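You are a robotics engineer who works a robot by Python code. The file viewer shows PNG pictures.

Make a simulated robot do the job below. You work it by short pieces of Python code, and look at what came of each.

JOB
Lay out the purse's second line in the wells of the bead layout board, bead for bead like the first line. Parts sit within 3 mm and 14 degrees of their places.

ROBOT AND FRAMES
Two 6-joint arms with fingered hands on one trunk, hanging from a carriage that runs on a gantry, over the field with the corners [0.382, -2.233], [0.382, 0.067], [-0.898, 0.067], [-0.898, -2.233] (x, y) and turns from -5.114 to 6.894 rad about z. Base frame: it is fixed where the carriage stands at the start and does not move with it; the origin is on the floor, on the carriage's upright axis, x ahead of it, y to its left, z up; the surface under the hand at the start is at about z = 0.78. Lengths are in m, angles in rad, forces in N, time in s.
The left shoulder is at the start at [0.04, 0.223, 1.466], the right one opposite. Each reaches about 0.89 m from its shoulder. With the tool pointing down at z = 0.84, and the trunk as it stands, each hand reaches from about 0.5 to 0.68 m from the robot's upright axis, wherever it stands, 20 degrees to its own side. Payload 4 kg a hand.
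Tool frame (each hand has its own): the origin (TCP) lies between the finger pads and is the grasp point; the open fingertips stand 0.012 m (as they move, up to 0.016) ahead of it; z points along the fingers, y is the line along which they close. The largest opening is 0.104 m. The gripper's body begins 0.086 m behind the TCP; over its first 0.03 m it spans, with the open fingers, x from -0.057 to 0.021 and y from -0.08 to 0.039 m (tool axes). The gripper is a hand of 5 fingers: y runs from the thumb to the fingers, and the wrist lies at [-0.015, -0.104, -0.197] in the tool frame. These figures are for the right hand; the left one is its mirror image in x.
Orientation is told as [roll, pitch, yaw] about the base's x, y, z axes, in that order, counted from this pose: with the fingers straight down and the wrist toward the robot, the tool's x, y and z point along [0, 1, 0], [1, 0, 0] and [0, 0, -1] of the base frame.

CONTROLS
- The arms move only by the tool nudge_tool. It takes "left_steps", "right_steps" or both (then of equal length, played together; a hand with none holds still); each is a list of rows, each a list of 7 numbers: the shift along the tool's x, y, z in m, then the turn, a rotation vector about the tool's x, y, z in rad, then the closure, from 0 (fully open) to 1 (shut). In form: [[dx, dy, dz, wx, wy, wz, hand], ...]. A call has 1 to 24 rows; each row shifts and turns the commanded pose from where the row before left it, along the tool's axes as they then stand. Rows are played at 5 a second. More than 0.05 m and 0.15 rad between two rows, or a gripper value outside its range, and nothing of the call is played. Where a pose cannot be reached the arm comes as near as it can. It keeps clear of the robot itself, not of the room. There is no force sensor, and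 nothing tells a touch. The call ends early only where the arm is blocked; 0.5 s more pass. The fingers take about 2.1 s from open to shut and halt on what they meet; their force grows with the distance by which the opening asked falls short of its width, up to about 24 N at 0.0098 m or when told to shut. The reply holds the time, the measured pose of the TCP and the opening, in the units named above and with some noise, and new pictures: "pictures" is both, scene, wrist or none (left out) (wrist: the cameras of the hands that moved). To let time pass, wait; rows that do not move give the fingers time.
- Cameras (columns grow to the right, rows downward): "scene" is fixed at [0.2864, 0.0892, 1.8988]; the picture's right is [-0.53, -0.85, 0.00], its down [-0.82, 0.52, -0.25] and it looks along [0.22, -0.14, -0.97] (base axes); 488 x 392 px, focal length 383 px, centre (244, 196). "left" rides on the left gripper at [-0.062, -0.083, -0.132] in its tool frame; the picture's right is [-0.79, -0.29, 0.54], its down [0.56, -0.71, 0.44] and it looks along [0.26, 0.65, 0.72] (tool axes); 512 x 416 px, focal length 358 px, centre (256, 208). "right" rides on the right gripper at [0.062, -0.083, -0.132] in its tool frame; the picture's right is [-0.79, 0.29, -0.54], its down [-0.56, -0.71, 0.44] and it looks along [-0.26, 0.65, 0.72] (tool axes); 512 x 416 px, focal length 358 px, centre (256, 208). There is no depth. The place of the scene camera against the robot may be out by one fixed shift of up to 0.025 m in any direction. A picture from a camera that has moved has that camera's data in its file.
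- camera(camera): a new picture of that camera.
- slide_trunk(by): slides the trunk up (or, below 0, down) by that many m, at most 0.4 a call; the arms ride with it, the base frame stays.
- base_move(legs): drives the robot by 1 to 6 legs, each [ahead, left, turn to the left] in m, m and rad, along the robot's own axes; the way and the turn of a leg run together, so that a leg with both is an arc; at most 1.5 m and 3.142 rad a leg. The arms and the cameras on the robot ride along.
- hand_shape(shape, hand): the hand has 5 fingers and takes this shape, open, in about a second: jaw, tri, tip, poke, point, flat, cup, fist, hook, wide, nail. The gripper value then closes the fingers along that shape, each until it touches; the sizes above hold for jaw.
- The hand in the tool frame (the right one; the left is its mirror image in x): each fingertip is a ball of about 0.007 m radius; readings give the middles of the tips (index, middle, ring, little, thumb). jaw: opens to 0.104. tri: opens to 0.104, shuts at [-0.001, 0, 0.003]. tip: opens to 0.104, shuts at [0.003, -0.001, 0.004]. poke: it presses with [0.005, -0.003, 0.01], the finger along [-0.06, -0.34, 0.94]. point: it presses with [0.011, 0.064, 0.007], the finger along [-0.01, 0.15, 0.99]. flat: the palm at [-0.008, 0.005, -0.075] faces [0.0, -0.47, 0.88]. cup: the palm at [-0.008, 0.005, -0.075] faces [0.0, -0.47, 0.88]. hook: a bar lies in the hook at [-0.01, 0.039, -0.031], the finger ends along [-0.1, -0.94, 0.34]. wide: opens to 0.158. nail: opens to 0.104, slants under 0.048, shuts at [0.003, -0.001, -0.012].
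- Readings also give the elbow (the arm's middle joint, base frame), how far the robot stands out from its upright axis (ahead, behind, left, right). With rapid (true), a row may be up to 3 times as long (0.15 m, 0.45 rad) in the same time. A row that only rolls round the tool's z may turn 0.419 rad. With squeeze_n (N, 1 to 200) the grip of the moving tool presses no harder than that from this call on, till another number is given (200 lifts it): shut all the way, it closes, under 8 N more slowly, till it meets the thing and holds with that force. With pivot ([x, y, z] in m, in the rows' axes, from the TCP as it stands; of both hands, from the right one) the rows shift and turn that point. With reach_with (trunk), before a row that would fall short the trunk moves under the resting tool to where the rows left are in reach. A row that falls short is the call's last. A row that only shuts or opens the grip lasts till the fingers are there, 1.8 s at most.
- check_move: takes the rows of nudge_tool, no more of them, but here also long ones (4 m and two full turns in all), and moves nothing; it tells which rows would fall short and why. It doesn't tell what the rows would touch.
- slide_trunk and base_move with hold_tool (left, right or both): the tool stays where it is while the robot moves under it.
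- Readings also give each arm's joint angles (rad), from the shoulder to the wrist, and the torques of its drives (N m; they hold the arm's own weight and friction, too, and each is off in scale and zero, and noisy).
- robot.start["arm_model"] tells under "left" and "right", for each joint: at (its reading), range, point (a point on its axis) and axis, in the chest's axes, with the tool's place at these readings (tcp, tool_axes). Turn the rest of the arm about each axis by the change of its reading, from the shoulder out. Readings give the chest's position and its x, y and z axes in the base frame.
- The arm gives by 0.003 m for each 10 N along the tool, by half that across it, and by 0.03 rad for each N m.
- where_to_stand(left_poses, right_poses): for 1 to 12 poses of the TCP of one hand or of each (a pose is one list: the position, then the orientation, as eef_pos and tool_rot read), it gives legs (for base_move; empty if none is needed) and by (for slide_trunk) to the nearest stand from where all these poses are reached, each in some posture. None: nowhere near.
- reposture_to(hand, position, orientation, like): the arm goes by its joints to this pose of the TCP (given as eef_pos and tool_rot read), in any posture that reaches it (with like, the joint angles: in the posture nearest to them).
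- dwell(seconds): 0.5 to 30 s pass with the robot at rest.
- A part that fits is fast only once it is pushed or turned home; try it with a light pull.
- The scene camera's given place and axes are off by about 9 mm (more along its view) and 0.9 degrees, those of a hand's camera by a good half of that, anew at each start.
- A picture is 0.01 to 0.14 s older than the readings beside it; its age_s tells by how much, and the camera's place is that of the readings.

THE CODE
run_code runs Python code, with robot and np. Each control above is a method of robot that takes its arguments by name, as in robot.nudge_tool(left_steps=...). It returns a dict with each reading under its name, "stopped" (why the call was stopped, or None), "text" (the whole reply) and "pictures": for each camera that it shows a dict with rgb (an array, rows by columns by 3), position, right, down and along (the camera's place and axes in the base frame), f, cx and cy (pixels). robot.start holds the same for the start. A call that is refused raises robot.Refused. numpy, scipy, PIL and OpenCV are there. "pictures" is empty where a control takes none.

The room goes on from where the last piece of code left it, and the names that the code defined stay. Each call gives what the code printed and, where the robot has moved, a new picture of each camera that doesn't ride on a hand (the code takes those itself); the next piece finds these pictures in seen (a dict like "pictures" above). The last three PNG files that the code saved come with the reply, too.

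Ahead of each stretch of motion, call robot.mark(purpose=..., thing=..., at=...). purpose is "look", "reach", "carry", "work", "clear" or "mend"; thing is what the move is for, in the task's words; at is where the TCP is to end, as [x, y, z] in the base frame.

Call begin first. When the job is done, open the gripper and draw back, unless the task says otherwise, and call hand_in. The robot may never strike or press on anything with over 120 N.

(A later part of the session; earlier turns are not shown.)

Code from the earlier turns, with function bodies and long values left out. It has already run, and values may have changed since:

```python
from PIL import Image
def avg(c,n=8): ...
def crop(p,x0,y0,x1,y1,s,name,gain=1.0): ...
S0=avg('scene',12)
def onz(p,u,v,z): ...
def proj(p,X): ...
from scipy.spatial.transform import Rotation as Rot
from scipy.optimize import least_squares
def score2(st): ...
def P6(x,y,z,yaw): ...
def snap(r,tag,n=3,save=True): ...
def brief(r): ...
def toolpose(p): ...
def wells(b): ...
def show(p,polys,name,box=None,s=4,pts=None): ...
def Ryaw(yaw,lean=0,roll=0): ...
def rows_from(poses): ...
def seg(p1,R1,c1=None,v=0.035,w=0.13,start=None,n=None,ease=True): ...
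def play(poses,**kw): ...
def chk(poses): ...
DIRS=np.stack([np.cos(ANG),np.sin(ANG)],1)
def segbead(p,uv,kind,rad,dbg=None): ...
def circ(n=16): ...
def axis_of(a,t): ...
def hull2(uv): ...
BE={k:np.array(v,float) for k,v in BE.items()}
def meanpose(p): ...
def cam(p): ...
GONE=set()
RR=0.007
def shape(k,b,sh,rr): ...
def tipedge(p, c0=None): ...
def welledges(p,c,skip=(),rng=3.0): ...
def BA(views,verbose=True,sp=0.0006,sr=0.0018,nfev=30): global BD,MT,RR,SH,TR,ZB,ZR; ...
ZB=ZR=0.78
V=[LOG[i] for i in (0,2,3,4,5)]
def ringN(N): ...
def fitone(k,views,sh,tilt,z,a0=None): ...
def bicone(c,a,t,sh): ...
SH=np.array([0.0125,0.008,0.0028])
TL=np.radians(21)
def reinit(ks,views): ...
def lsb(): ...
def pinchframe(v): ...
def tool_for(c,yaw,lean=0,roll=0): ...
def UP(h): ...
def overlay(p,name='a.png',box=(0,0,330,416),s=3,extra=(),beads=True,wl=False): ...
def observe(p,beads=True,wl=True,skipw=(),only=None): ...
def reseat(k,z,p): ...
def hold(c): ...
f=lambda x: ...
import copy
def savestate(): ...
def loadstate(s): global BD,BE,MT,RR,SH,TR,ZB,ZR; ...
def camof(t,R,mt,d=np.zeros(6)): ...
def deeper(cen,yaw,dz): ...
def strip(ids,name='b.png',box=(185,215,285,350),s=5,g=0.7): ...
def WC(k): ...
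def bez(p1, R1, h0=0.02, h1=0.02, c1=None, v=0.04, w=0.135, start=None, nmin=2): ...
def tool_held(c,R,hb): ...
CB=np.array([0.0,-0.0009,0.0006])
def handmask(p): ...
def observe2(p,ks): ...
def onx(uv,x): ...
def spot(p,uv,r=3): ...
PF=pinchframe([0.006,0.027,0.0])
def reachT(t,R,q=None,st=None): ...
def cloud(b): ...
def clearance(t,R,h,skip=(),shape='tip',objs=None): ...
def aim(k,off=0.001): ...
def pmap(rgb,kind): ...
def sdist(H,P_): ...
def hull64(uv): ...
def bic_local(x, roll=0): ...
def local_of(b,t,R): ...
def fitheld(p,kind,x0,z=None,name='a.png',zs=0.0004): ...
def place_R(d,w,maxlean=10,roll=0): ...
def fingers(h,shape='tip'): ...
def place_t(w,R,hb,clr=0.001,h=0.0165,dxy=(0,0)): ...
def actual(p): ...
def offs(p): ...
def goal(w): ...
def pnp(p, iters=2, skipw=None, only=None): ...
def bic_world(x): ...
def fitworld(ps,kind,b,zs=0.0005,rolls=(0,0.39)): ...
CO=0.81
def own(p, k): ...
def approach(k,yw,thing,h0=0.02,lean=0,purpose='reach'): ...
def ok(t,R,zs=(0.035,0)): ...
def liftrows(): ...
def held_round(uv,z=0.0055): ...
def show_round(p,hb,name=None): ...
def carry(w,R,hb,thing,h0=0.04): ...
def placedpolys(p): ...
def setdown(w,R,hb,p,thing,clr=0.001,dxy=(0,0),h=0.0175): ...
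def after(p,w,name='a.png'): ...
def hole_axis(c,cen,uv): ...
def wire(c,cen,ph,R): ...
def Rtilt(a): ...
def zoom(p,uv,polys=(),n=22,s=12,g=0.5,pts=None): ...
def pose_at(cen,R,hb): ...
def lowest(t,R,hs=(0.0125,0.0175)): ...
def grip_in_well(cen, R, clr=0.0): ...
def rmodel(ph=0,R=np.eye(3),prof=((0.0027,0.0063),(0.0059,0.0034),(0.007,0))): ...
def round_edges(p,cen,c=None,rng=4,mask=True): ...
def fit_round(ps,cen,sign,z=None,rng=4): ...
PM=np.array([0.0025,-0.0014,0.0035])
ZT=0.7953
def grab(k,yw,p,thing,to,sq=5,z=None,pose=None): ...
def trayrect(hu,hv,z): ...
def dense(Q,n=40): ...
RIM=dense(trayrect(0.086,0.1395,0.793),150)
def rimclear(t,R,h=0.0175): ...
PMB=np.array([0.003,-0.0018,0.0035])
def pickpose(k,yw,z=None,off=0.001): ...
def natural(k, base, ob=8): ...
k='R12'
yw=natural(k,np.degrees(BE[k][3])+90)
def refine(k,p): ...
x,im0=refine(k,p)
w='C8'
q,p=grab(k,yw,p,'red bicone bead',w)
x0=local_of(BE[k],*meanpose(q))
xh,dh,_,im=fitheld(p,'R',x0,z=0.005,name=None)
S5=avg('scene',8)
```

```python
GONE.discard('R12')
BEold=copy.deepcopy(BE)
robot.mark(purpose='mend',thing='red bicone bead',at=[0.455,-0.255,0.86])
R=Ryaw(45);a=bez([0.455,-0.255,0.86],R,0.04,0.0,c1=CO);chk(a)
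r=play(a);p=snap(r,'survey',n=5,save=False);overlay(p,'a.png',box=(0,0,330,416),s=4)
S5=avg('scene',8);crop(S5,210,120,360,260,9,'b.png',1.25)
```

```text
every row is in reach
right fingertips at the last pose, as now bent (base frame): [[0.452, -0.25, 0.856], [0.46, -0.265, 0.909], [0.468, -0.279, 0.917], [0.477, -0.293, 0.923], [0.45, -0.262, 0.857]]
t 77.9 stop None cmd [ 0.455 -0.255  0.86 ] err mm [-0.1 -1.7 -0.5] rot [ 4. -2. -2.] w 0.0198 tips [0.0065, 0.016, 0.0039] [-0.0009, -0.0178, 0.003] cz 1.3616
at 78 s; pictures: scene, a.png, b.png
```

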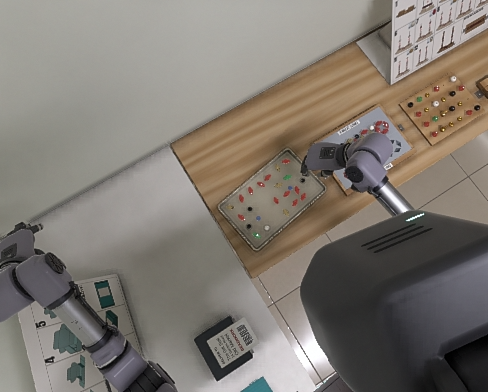

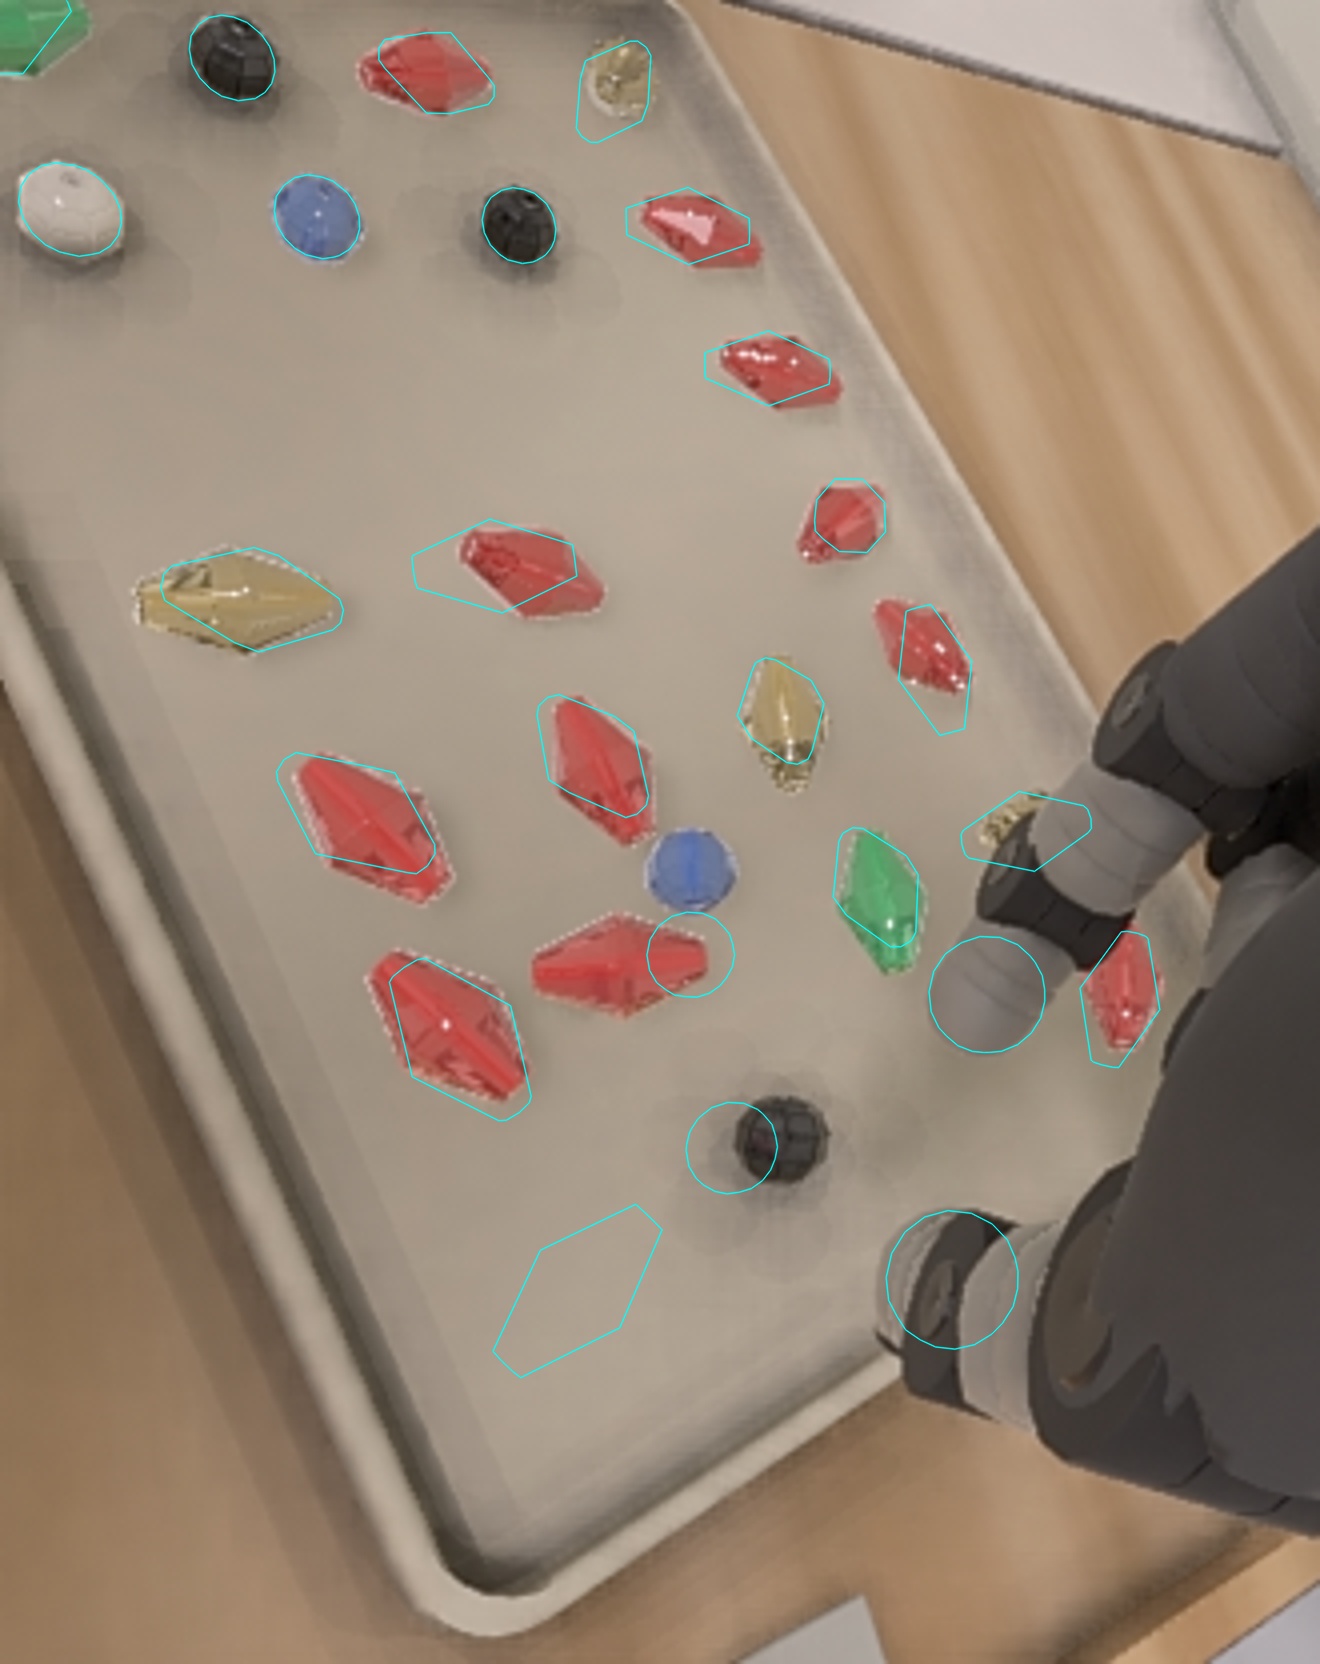

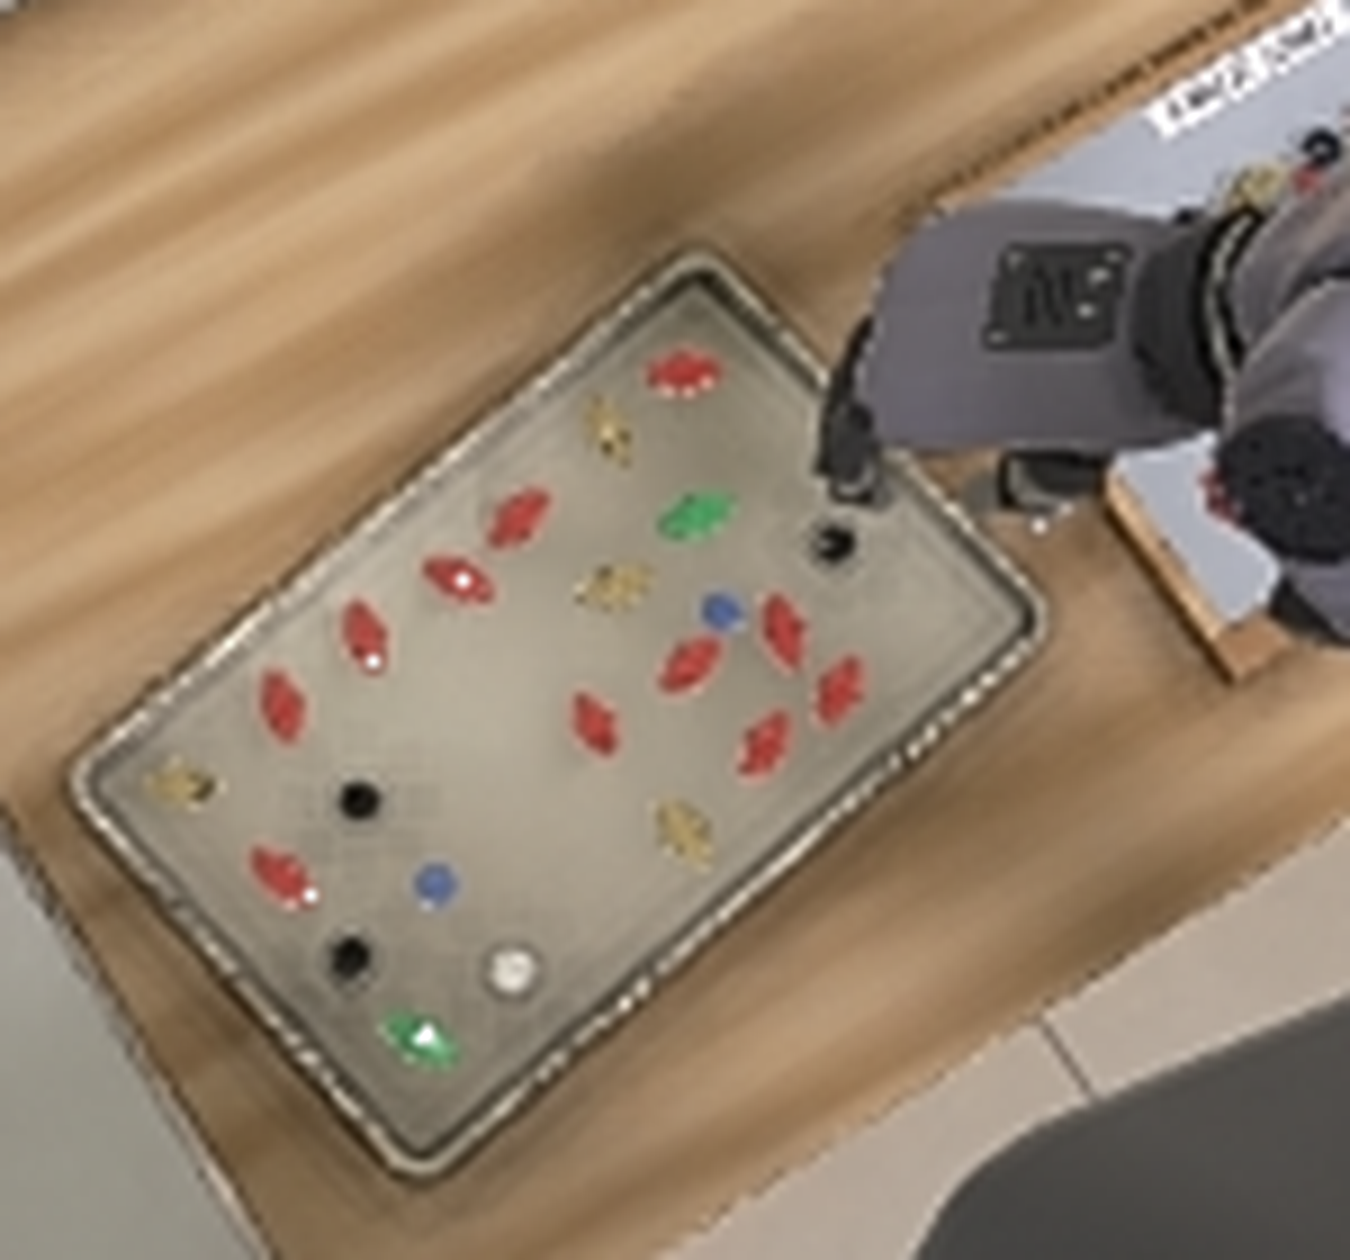

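```python
pnp(p,only=['K1','K2','B1']);print(offs(p)*1000,list(p['ob']));c=cam(p)
px={'R6':(425,73),'G1':(620,78),'R1':(700,232),'R2':(780,372),'R3':(842,522),'R4':(922,647),'G4':(240,600),'R8':(532,573),'G3':(785,722),'R9':(602,770),'R10':(372,828),'R11':(448,1026),'R12':(620,966),'V1':(884,902),'R5':(1125,990),'B2':(692,870),'K4':(782,1139)}
def flipped(b):
    b=b.copy();b[:2]+=np.sign(b[4])*0.0052*np.array([np.cos(b[3]),np.sin(b[3])]);b[4]*=-1;return b
for k in BE:
    if len(BE[k])>3 and k not in GONE:BE[k]=flipped(BEold[k])
for k,uv in px.items():
    X=onz(c,uv[0]/4,uv[1]/4,ZB if len(BE[k])>3 else ZR)
    print(k,((X-BE[k][:3])*1000).round(1),end='; ')
    if k!='R5':BE[k][:3]=X
BE['R12'][3]=np.radians(-10)
SV=p;observe(p,wl=False);observe2(p,[k for k in px if k not in('R5','K4','B2') and k not in p['ob']]);print(list(p['ob']))
for k in px:
    if len(BE[k])>3 and k in p['ob'] and k!='R5':
        b=fitone(k,[p],SH,TL,ZB);print(k,[(round(x[0],1),x[2],round(np.degrees(x[1][2]))) for x in b],'was',np.degrees(BEold[k][3:]).round())
        BE[k]=np.array([b[0][1][0],b[0][1][1],ZB,b[0][1][2],b[0][2]*TL])
for k in('K4','B2'):BE[k]=own(p,k) if k in p['ob'] else BE[k]
overlay(p,'a.png',box=(0,0,330,416),s=4);
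```

```text
[-0.0504 -0.3979 -0.4299] ['K1', 'K2', 'B1']
R6 [ 2.3  1.4 -0. ]; G1 [-0.3  1.   0.1]; R1 [-2.3  1.  -0.1]; R2 [-2.   1.3 -0. ]; R3 [2.  1.3 0. ]; R4 [ 0.1  0.6 -0.1]; G4 [3.  0.5 0.1]; R8 [ 0.8 -0.2 -0.1]; G3 [1.4 2.6 0.1]; R9 [0.1 2.5 0. ]; R10 [-0.8  2.1 -0. ]; R11 [ 1.4 -1.8 -0.1]; R12 [14.9 41.6 -0.2]; V1 [1.5 2.  0.1]; R5 [-0.2 -3.   0. ]; B2 [ 5.1 14.4 -0.1]; K4 [ 8.5 -0.7  0. ]; ['G1', 'R1', 'R2', 'R3', 'R4', 'R6', 'G3', 'R8', 'R9', 'G4', 'R10', 'R11', 'R12', 'K1', 'K2', 'K4', 'B1', 'B2', 'V1']
R6 [(np.float64(14.0), 1, -3), (np.float64(47.3), -1, 18)] was [ 17. -21.]
G1 [(np.float64(16.6), -1, 82), (np.float64(186.0), 1, 55)] was [52. 19.]
R1 [(np.float64(1.0), 1, -45), (np.float64(27.6), -1, -7)] was [-17.  21.]
R2 [(np.float64(1.4), 1, -42), (np.float64(29.2), -1, -10)] was [-16.  21.]
R3 [(np.float64(43.4), -1, 16), (np.float64(43.9), 1, 33)] was [ 30. -20.]
R4 [(np.float64(0.3), -1, 99), (np.float64(1.4), 1, 150)] was [99. 21.]
G4 [(np.float64(4.5), 1, -13), (np.float64(32.9), -1, 10)] was [  3. -23.]
R8 [(np.float64(0.4), -1, -9), (np.float64(7.6), 1, -52)] was [-9. 21.]
G3 [(np.float64(22.3), 1, 87), (np.float64(50.6), -1, 76)] was [ 74. -23.]
R9 [(np.float64(2.5), -1, -68), (np.float64(46.9), 1, -84)] was [-80.  21.]
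R10 [(np.float64(1.4), -1, -51), (np.float64(39.5), 1, -68)] was [-61.  21.]
R11 [(np.float64(3.5), -1, -50), (np.float64(17.3), 1, -67)] was [-59. -21.]
R12 [(np.float64(0.7), 1, -14), (np.float64(100.8), -1, -7)] was [30. 21.]
V1 [(np.float64(6.8), 1, 96), (np.float64(32.3), -1, 76)] was [ 79. -22.]
at 78 s; pictures: a.png
```

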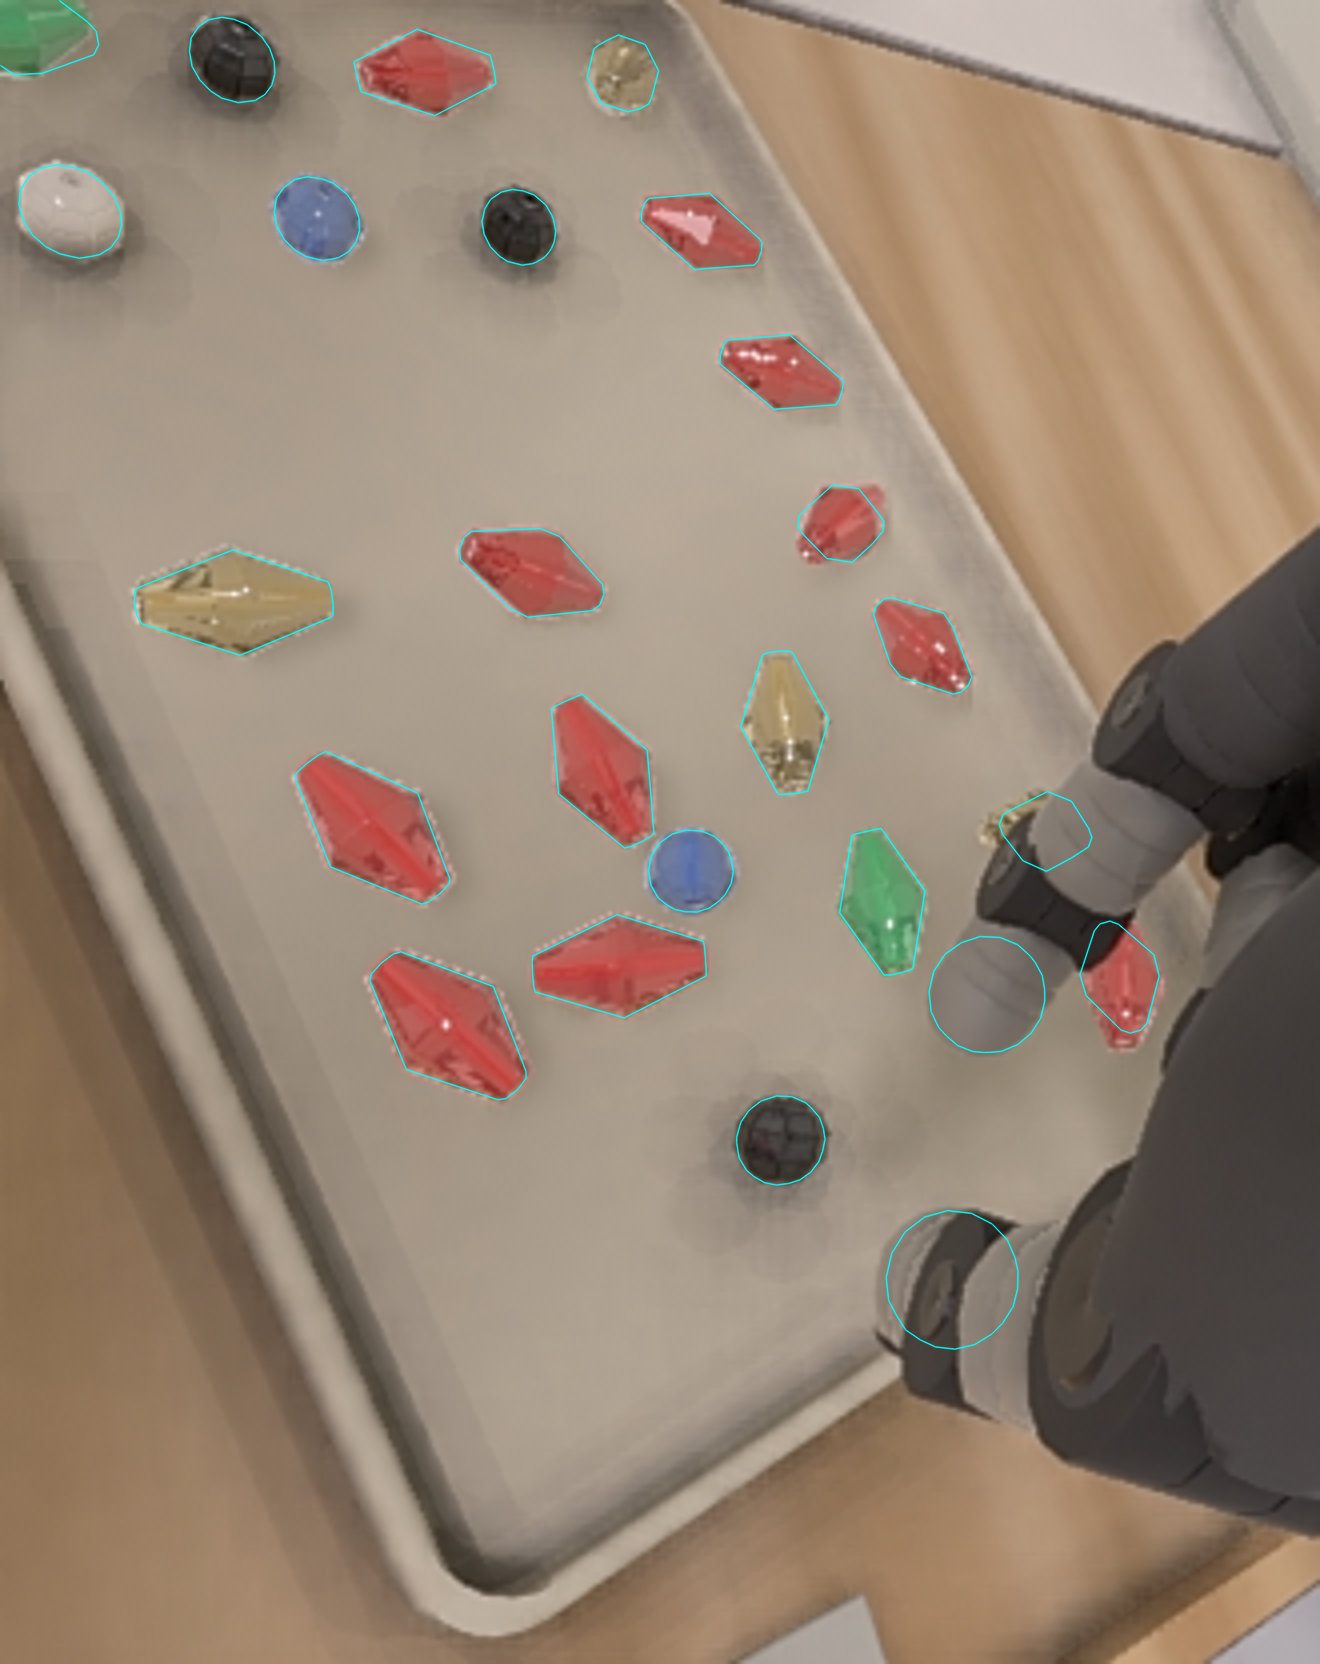

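```python
def scenecam(x,S):
    C=Rot.from_rotvec(x[3:]).as_matrix()@np.stack([S0['right'],S0['down'],S0['along']],1)
    return {'position':S0['position']+x[:3],'right':C[:,0],'down':C[:,1],'along':C[:,2],'f':383.,'cx':244.,'cy':196.,'rgb':S['rgb']}
sp={'R5':(770,212),'G2':(682,290),'R4':(590,365),'R3':(500,440),'R2':(410,518),'R1':(316,595),'G1':(225,676),'W1':(855,300),'V1':(764,377),'G3':(675,455),'R7':(494,610),'K1':(399,690),'R6':(306,768),'B2':(850,468),'R9':(760,545),'R8':(670,622),'K3':(576,704),'B1':(485,783),'K2':(390,862),'R11':(936,560),'R10':(846,640),'G4':(756,715),'W2':(568,878),'V2':(476,960)}
XS=np.array([BEold[k][:3] for k in sp]+[WC('C1'),WC('n2'),WC('C8')]);US=np.array([(210+u/10,140+v/10) for u,v in sp.values()]+[(346.5,175.7),(376,163.5),(398.6,143.5)])
s=least_squares(lambda x:np.r_[(proj(scenecam(x,S0),XS)-US).ravel()/0.25,x[:3]/0.015,x[3:]/0.015],np.zeros(6),x_scale=0.01);SC=s.x;print(SC,np.std(s.fun[:-6])*0.25)
S5=avg('scene',16);cs=scenecam(SC,S5)
def scene_res(S,cs,kind,b0):
    uv=proj(cs,b0[:3]);u,v=int(uv[0]),int(uv[1]);ys,xs=np.mgrid[v-7:v+8,u-7:u+8];P_=np.stack([xs.ravel(),ys.ravel()],1)+.5
    rgb=S['rgb'][ys,xs].reshape(-1,3);r,g,b=rgb.T
    val={'R':np.clip(((r-g)/(r+g)-0.03)/0.42,0,1),'V':np.clip(((g-r)/(r+g)+0.02)/0.35,0,1),'G':np.clip((((r+g)/2-b)/(r+g+b)*3-0.17)/0.3,0,1)}[kind]
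    near=np.linalg.norm(P_-uv,axis=1)<6.2
    return lambda Vv:(1/(1+np.exp((sdist(hull64(proj(cs,Vv)),P_[near])-0.2)/0.45))-val[near])
def fitfree(k,views,S=None,starts=None):
    cs_=[(cam(q),q['ob'][k]) for q in views if k in q['ob']];sr=scene_res(S,scenecam(SC,S),k[0],BE[k]) if S else None;out=[]
    for t0 in(-.35,0,.35):
        def f(x):
            Vv=bicone([x[0],x[1],ZB],x[2],x[3],SH);o=[((proj(c,Vv)@DIRS.T).max(0)-h-x[4])/0.4 for c,h in cs_]+[[x[4]/0.5]]
            if sr:o.append(sr(Vv)/0.12)
            return np.concatenate(o)
        s=least_squares(f,[*BE[k][:2],BEold[k][3] if k!='R12' else -0.2,t0,0],x_scale=[.001,.001,.1,.1,1],loss='soft_l1');out.append((s.cost,s.x))
    return sorted(out,key=lambda o:o[0])
for k in BE:
    if len(BE[k])==3 or k in GONE:continue
    o=fitfree(k,[SV],S5);x=o[0][1];print(k,[(round(c_,1),*np.degrees(y[2:4]).round().tolist()) for c_,y in o],'was',np.degrees(BEold[k][3:]).round(),((x[:2]-BEold[k][:2])*1000).round(1))
    BE[k]=np.array([x[0],x[1],ZB,x[2],x[3]])
overlay(SV,'a.png',box=(0,0,330,416),s=4);q=dict(S5);q['rgb']=S5['rgb']*1.2
show(q,[hull2(proj(cs,shape(k,b,SH,RR))) for k,b in BE.items() if k not in GONE],'b.png',(215,145,330,255),11);
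```

```text
[-0.016  -0.0006  0.0097  0.0039  0.0027  0.0092] 0.14960600542295463
G1 [(np.float64(70.1), 49.0, -55.0), (np.float64(71.6), 46.0, -46.0), (np.float64(71.6), 46.0, -46.0)] was [52. 19.] [3.7 6.1]
R1 [(np.float64(52.7), -12.0, -4.0), (np.float64(52.7), -12.0, -4.0), (np.float64(52.7), -13.0, -4.0)] was [-17.  21.] [ 3.3 -0.5]
R2 [(np.float64(73.5), -13.0, -4.0), (np.float64(73.5), -13.0, -4.0), (np.float64(73.5), -12.0, -4.0)] was [-16.  21.] [ 3.5 -0.4]
R3 [(np.float64(91.7), 34.0, 0.0), (np.float64(91.7), 34.0, 0.0), (np.float64(95.0), 13.0, -93.0)] was [ 30. -20.] [-2.5 -1.5]
R4 [(np.float64(48.4), 99.0, -22.0), (np.float64(48.4), 99.0, -22.0), (np.float64(48.4), 98.0, -22.0)] was [99. 21.] [-0.6  6.1]
G2 [(np.float64(43.4), 16.0, 62.0), (np.float64(43.6), -16.0, -36.0), (np.float64(51.3), -28.0, -91.0)] was [-5. 20.] [ 3.4 -0.5]
R5 [(np.float64(17.4), 77.0, 35.0), (np.float64(19.1), 42.0, -47.0), (np.float64(38.8), 89.0, 90.0)] was [61. 21.] [1.6 2.4]
R6 [(np.float64(67.5), 19.0, -1.0), (np.float64(67.5), 19.0, -1.0), (np.float64(67.5), 18.0, -1.0)] was [ 17. -21.] [-2.4 -0.2]
G3 [(np.float64(50.6), 113.0, 50.0), (np.float64(50.6), 113.0, 50.0), (np.float64(50.6), 113.0, 50.0)] was [ 74. -23.] [-0.3 -2.9]
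R8 [(np.float64(54.4), -8.0, -24.0), (np.float64(54.4), -8.0, -24.0), (np.float64(54.4), -8.0, -24.0)] was [-9. 21.] [ 6.3 -1. ]
R9 [(np.float64(42.7), -62.0, -30.0), (np.float64(48.8), -79.0, -4.0), (np.float64(48.9), -77.0, -6.0)] was [-80.  21.] [ 1.1 -3.1]
G4 [(np.float64(87.1), 4.0, -3.0), (np.float64(87.1), 4.0, -3.0), (np.float64(88.2), -2.0, 7.0)] was [  3. -23.] [-2.6 -0.3]
R10 [(np.float64(49.2), -50.0, -24.0), (np.float64(52.2), -61.0, -0.0), (np.float64(52.2), -61.0, -0.0)] was [-61.  21.] [ 2.  -2.8]
R11 [(np.float64(51.7), -51.0, -19.0), (np.float64(58.5), -63.0, 9.0), (np.float64(58.5), -62.0, 7.0)] was [-59. -21.] [-1.   2.4]
R12 [(np.float64(38.7), -20.0, 35.0), (np.float64(44.3), -11.0, 14.0), (np.float64(44.4), -10.0, 11.0)] was [30. 21.] [19.4 44.1]
V1 [(np.float64(38.0), 105.0, 34.0), (np.float64(38.0), 105.0, 34.0), (np.float64(38.0), 105.0, 34.0)] was [ 79. -22.] [ 0.1 -3.2]
V2 [(np.float64(66.2), 15.0, 132.0), (np.float64(66.5), 18.0, -48.0), (np.float64(77.5), 5.0, -106.0)] was [27. 21.] [2.5 1.3]
at 78 s; pictures: a.png, b.png
```

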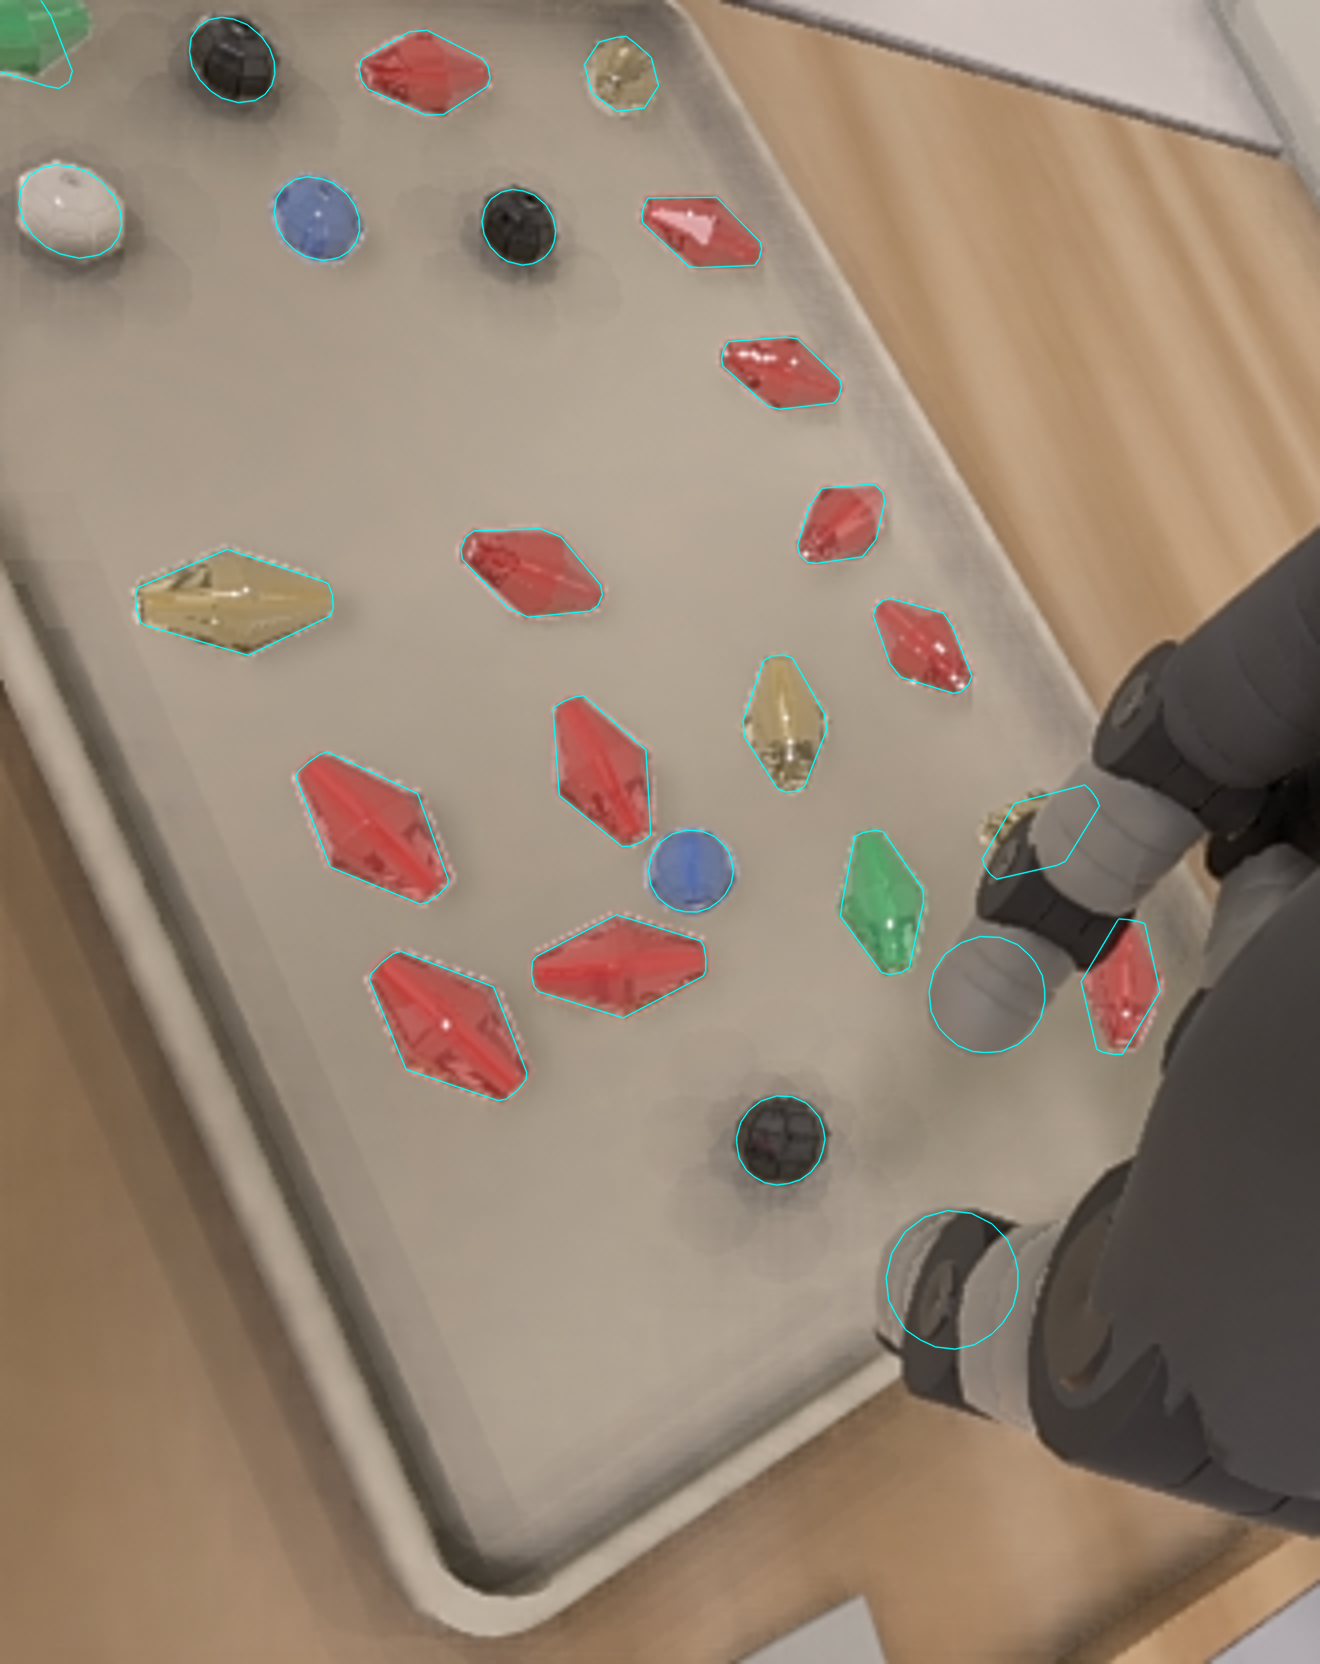

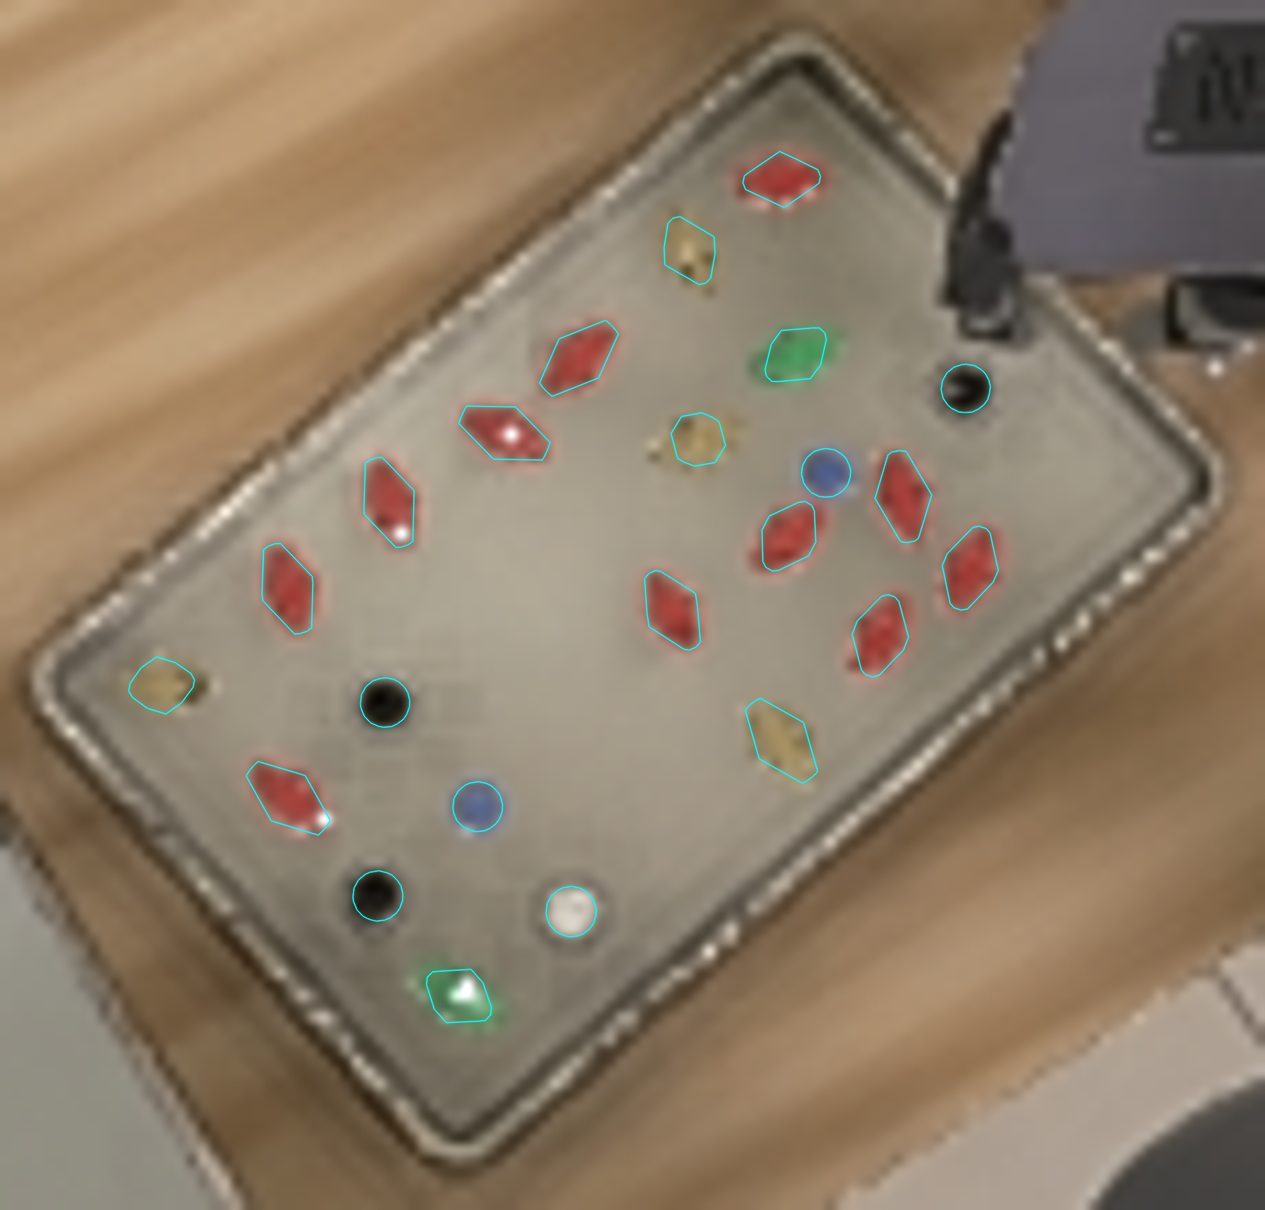

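```python
def zof(t):return ZB-0.0069+0.0073*np.cos(min(abs(t),0.37))+0.0002*min(abs(t)/0.37,1)
def fitprior(k,views,a0,t0,sa=3,st=8):
    cs_=[(cam(q),q['ob'][k]) for q in views if k in q['ob']]
    def f(x):
        Vv=bicone([x[0],x[1],zof(x[3])],x[2],x[3],SH);return np.concatenate([((proj(c,Vv)@DIRS.T).max(0)-h-x[4])/0.6 for c,h in cs_]+[[x[4]/0.5,np.degrees(x[2]-a0)/sa,np.degrees(x[3]-t0)/st]])
    s=least_squares(f,[*BE[k][:2],a0,t0,0],x_scale=[.001,.001,.1,.1,1],loss='soft_l1');x=s.x;return np.array([x[0],x[1],zof(x[3]),x[2],x[3]]),s.cost
for k in BE:
    if len(BE[k])==3 or k in GONE:continue
    o=BEold[k];disp=(BE[k][:2]-o[:2])@np.array([np.cos(o[3]),np.sin(o[3])]);t0=np.clip(o[4]-disp/0.0078,-TL,TL)
    if k=='R12':b,cost=fitprior(k,[SV],np.radians(-12),0.2,6,10)
    elif k in SV['ob']:b,cost=fitprior(k,[SV],o[3],t0)
    else:b,cost=np.r_[BE[k][:2],zof(t0),o[3],t0],0
    BE[k]=b;print(k,b[:3],np.degrees(b[3:]).round(),'t0',round(np.degrees(t0)),round(cost,1),((b[:2]-o[:2])*1000).round(1))
for q in V:q['ob0']=q['ob'];q['ob']={}
def aim(k,off=0.001):
    b=BE[k];return b[:3]-np.sin(b[4])*0.0015*np.array([np.cos(b[3]),np.sin(b[3]),0])
for k,b in BE.items():
    if len(b)==3 or k in GONE or k[0]=='V':continue
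    print(k,[(round(y),*clearance(*pickpose(k,y),0.0175,[k])) for y in(np.degrees(b[3])+90-10,np.degrees(b[3])-90-10) if -75<y<160])
```

```text
G1 [ 0.5098 -0.0069  0.7921] [ 52. -15.] t0 -21 6.5 [3.7 6. ]
R1 [ 0.5145 -0.0504  0.7922] [-16.  -1.] t0 -4 1.4 [ 3.1 -0.8]
R2 [ 0.5206 -0.087   0.7922] [-14.  -2.] t0 -5 0.7 [ 3.2 -0.7]
R3 [ 0.5206 -0.1245  0.7922] [33.  0.] t0 1 2.2 [-2.8 -1.7]
R4 [ 0.5282 -0.1533  0.7919] [ 98. -22.] t0 -21 0.6 [-0.6  6.1]
G2 [ 0.5384 -0.1965  0.7922] [-5. -5.] t0 -5 0 [ 3.4 -0.5]
R5 [ 0.5424 -0.2299  0.7922] [61. -0.] t0 0 0 [1.6 2.4]
R6 [ 0.4648 -0.0201  0.7922] [18. -1.] t0 -4 1.5 [-2.6 -0.7]
G3 [ 0.4911 -0.1684  0.7922] [77.  2.] t0 -1 4.1 [-0.4 -2.7]
R8 [ 0.4543 -0.1363  0.7919] [ -9. -22.] t0 -21 0.8 [ 6.3 -1. ]
R9 [ 0.4548 -0.1747  0.7922] [-79.  -2.] t0 -3 1.5 [ 0.9 -3. ]
G4 [ 0.4081 -0.1418  0.7922] [ 3. -1.] t0 -4 4.5 [-2.7 -0.6]
R10 [ 0.4183 -0.1805  0.7922] [-62.   0.] t0 -4 1.7 [ 1.8 -2.8]
R11 [ 0.4211 -0.2119  0.7922] [-61.   5.] t0 -2 2.0 [-1.2  2.5]
R12 [ 0.4479 -0.2078  0.7922] [-9. 10.] t0 -21 0.9 [19.4 43.9]
V1 [ 0.4973 -0.2048  0.7922] [80. -1.] t0 0 1.7 [-0.1 -2.9]
V2 [ 0.3954 -0.0301  0.7922] [27. -0.] t0 0 0 [2.5 1.3]
G1 [(132, np.float64(12.6), 'R1'), (-48, np.float64(14.0), 'R1')]
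R1 [(64, np.float64(6.8), 'R2')]
R2 [(66, np.float64(6.4), 'R1')]
R3 [(113, np.float64(-5.2), 'R4'), (-67, np.float64(-5.7), 'R4')]
R4 [(-2, np.float64(5.4), 'G3')]
G2 [(75, np.float64(3.1), 'R5')]
R5 [(141, np.float64(8.5), 'G2'), (-39, np.float64(7.6), 'G2')]
R6 [(98, np.float64(3.5), 'K1')]
G3 [(157, np.float64(9.2), 'V1'), (-23, np.float64(9.1), 'R9')]
R8 [(71, np.float64(1.0), 'R9')]
R9 [(1, np.float64(2.3), 'R10')]
G4 [(83, np.float64(3.2), 'R10')]
R10 [(18, np.float64(2.4), 'R9')]
R11 [(19, np.float64(-6.6), 'R12')]
R12 [(71, np.float64(-4.4), 'R9')]
at 78 s; pictures: none, as the robot has not moved
```

```python
ZTB=0.7966
def pickpose(k,yw,z=None,off=0.001):
    R=Ryaw(yw)@PF.T;bi=len(BE[k])>3;t=(aim(k,off)-R@PMB if bi else BE[k]-R@PM)-CB;t[2]=(ZTB if bi else ZT) if z is None else z;return t,R
def refine(k,p):
    x,cost=fitworld([p],k[0],BE[k],zs=0.0001,rolls=(0,))
    # silhouettes leave yaw and tilt loose: fit the place alone
    c=cam(p);uv=proj(c,BE[k][:3]);u,v=int(uv[0]),int(uv[1]);ys,xs=np.mgrid[v-40:v+40,u-40:u+40];P_=np.stack([xs.ravel(),ys.ravel()],1)+.5;val=pmap(p['rgb'],k[0])[ys,xs].ravel();fr=handmask(p)[ys,xs].ravel()==0
    b=np.r_[BE[k],0]
    for band,soft in((6,1.2),(3,0.5)):
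        s_=fr&(np.abs(sdist(hull64(proj(c,bic_world(b))),P_))<band)
        def f(y):
            bb=b.copy();bb[:2]=y[:2];bb[3]=y[2];return np.r_[1/(1+np.exp((sdist(hull64(proj(c,bic_world(bb))),P_[s_])-(0.2 if k[0]=='R' else -0.3))/soft))-val[s_],(y[2]-BE[k][3])/0.06]
        y=least_squares(f,[b[0],b[1],b[3]],x_scale=[.001,.001,.1],loss='soft_l1',f_scale=0.5).x;b[:2]=y[:2];b[3]=y[2]
    print('refine',((b[:3]-BE[k][:3])*1000).round(1),np.degrees(b[3]-BE[k][3]).round(1),'free',((x[:3]-BE[k][:3])*1000).round(1),np.degrees(x[3:5]).round(1),round(cost,1))
    return b[:5],zoom(p,uv,[hull2(proj(c,bic_world(b)))],n=45,s=6,g=0.7)
k='R2';yw=np.degrees(BE[k][3])+90-9
print(ok(*pickpose(k,yw)))
p=approach(k,yw,'red bicone bead',h0=0.0);b,im0=refine(k,p);Image.fromarray(im0).save('b.png');overlay(p,'a.png',box=(60,100,330,400),s=4);
```

```text
ok
t 80.0 stop None cmd [ 0.5241 -0.0864  0.8206] err mm [ 0.4 -0.7  0. ] rot [-2.  3.  1.] w 0.0198 tips [0.0065, 0.016, 0.0039] [-0.0009, -0.0178, 0.003] cz 1.3616
offs [-0.3  0.2  0.5] n 4 own None None clear (np.float64(6.6), 'R1')
refine [-0.8  0.3  0. ] -0.1 free [-0.6  0.   0. ] [-24.4  19.2] 5.6
at 80 s; pictures: scene, b.png, a.png
```

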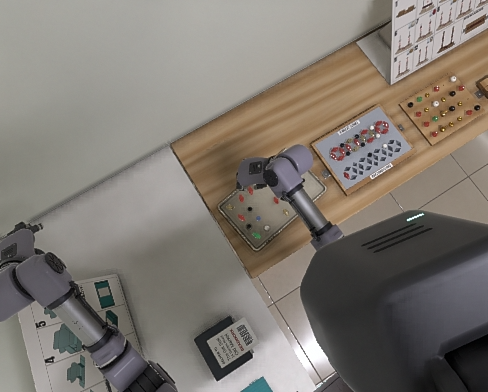

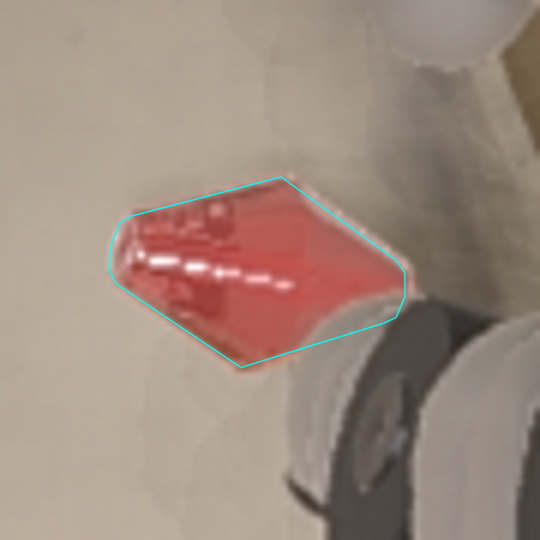

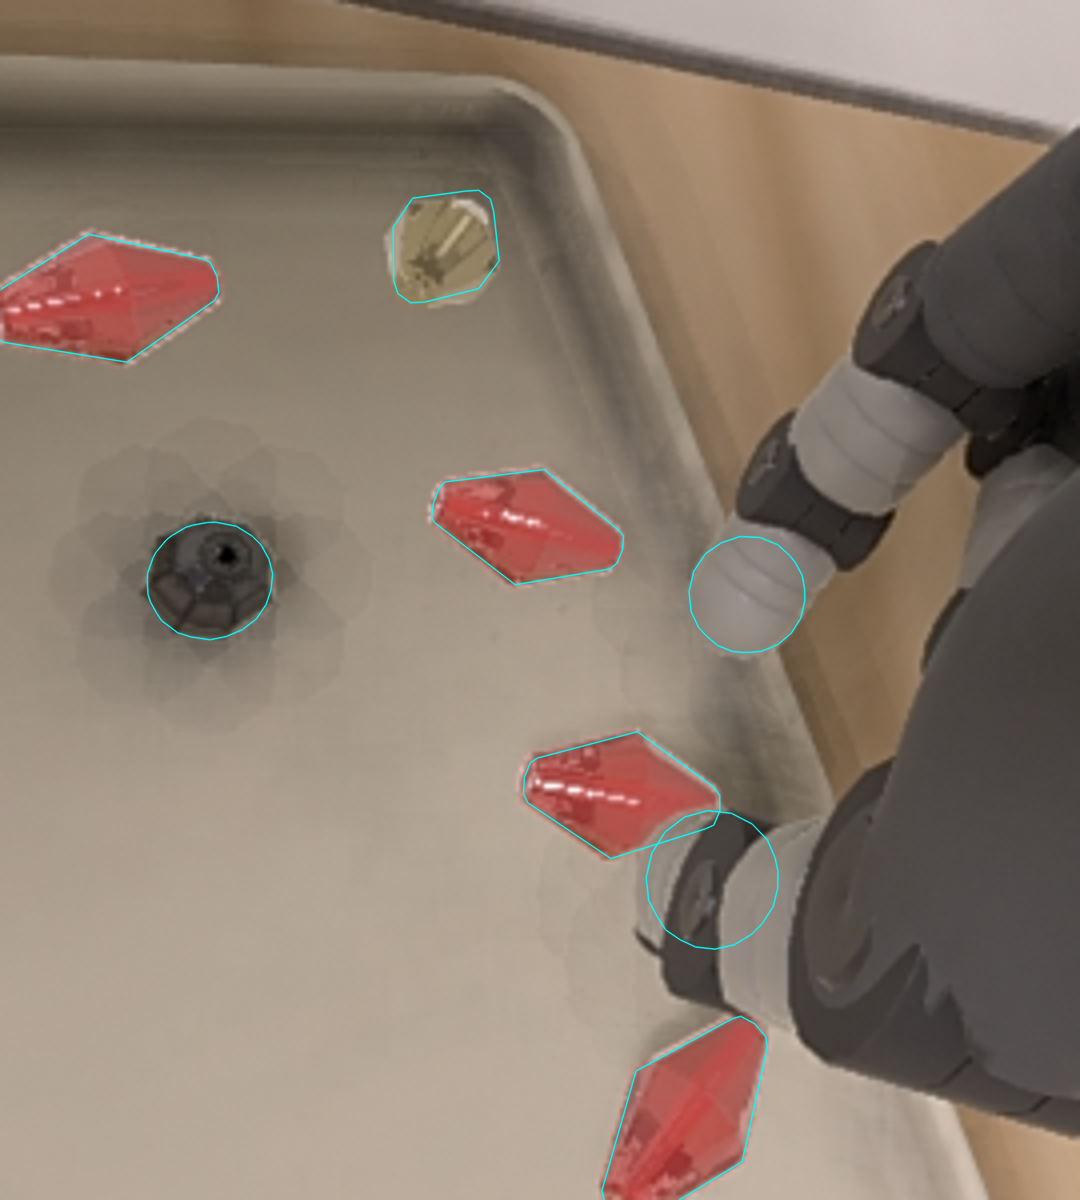

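```python
BE[k][:2]=0.5*(BE[k][:2]+b[:2]);w='C8'
t,R=pickpose(k,yw);t[:2]-=offs(p)[:2]*0.8
r=play([(t+UP(0.012),R,CO),(t+UP(0.003),R,CO),(t,R,CO)]);q=snap(r,k+' down',n=1,save=False);print('elbow',r['right_joint torques'][3],p['r']['right_joint torques'][3])
x0=local_of(BE[k],*meanpose(q));print(x0[:3],np.degrees(x0[3:]))
r=play(hold(1.0),squeeze_n=3);q2=snap(r,k+' shut',save=False)
strip((-2,-1),box=(200,235,290,335),s=7,g=0.7)
```

```text
t 80.9 stop None cmd [ 0.524  -0.0864  0.7966] err mm [ 0.3 -0.6 -0.3] rot [-3.  4.  1.] w 0.0198 tips [0.0065, 0.016, 0.0039] [-0.0009, -0.0178, 0.003] cz 1.3616
elbow 7.63 8.07
[ 0.0035 -0.0017  0.0046] [-158.482    -1.7359]
t 82.0 stop None cmd [ 0.524  -0.0864  0.7966] err mm [ 0.5 -0.5  0. ] rot [-2.  2. -0.] w 0.0071 tips [0.0056, 0.0115, 0.0049] [-0.0007, -0.0132, 0.0024] cz 1.3617
at 82 s; pictures: scene, b.png
```

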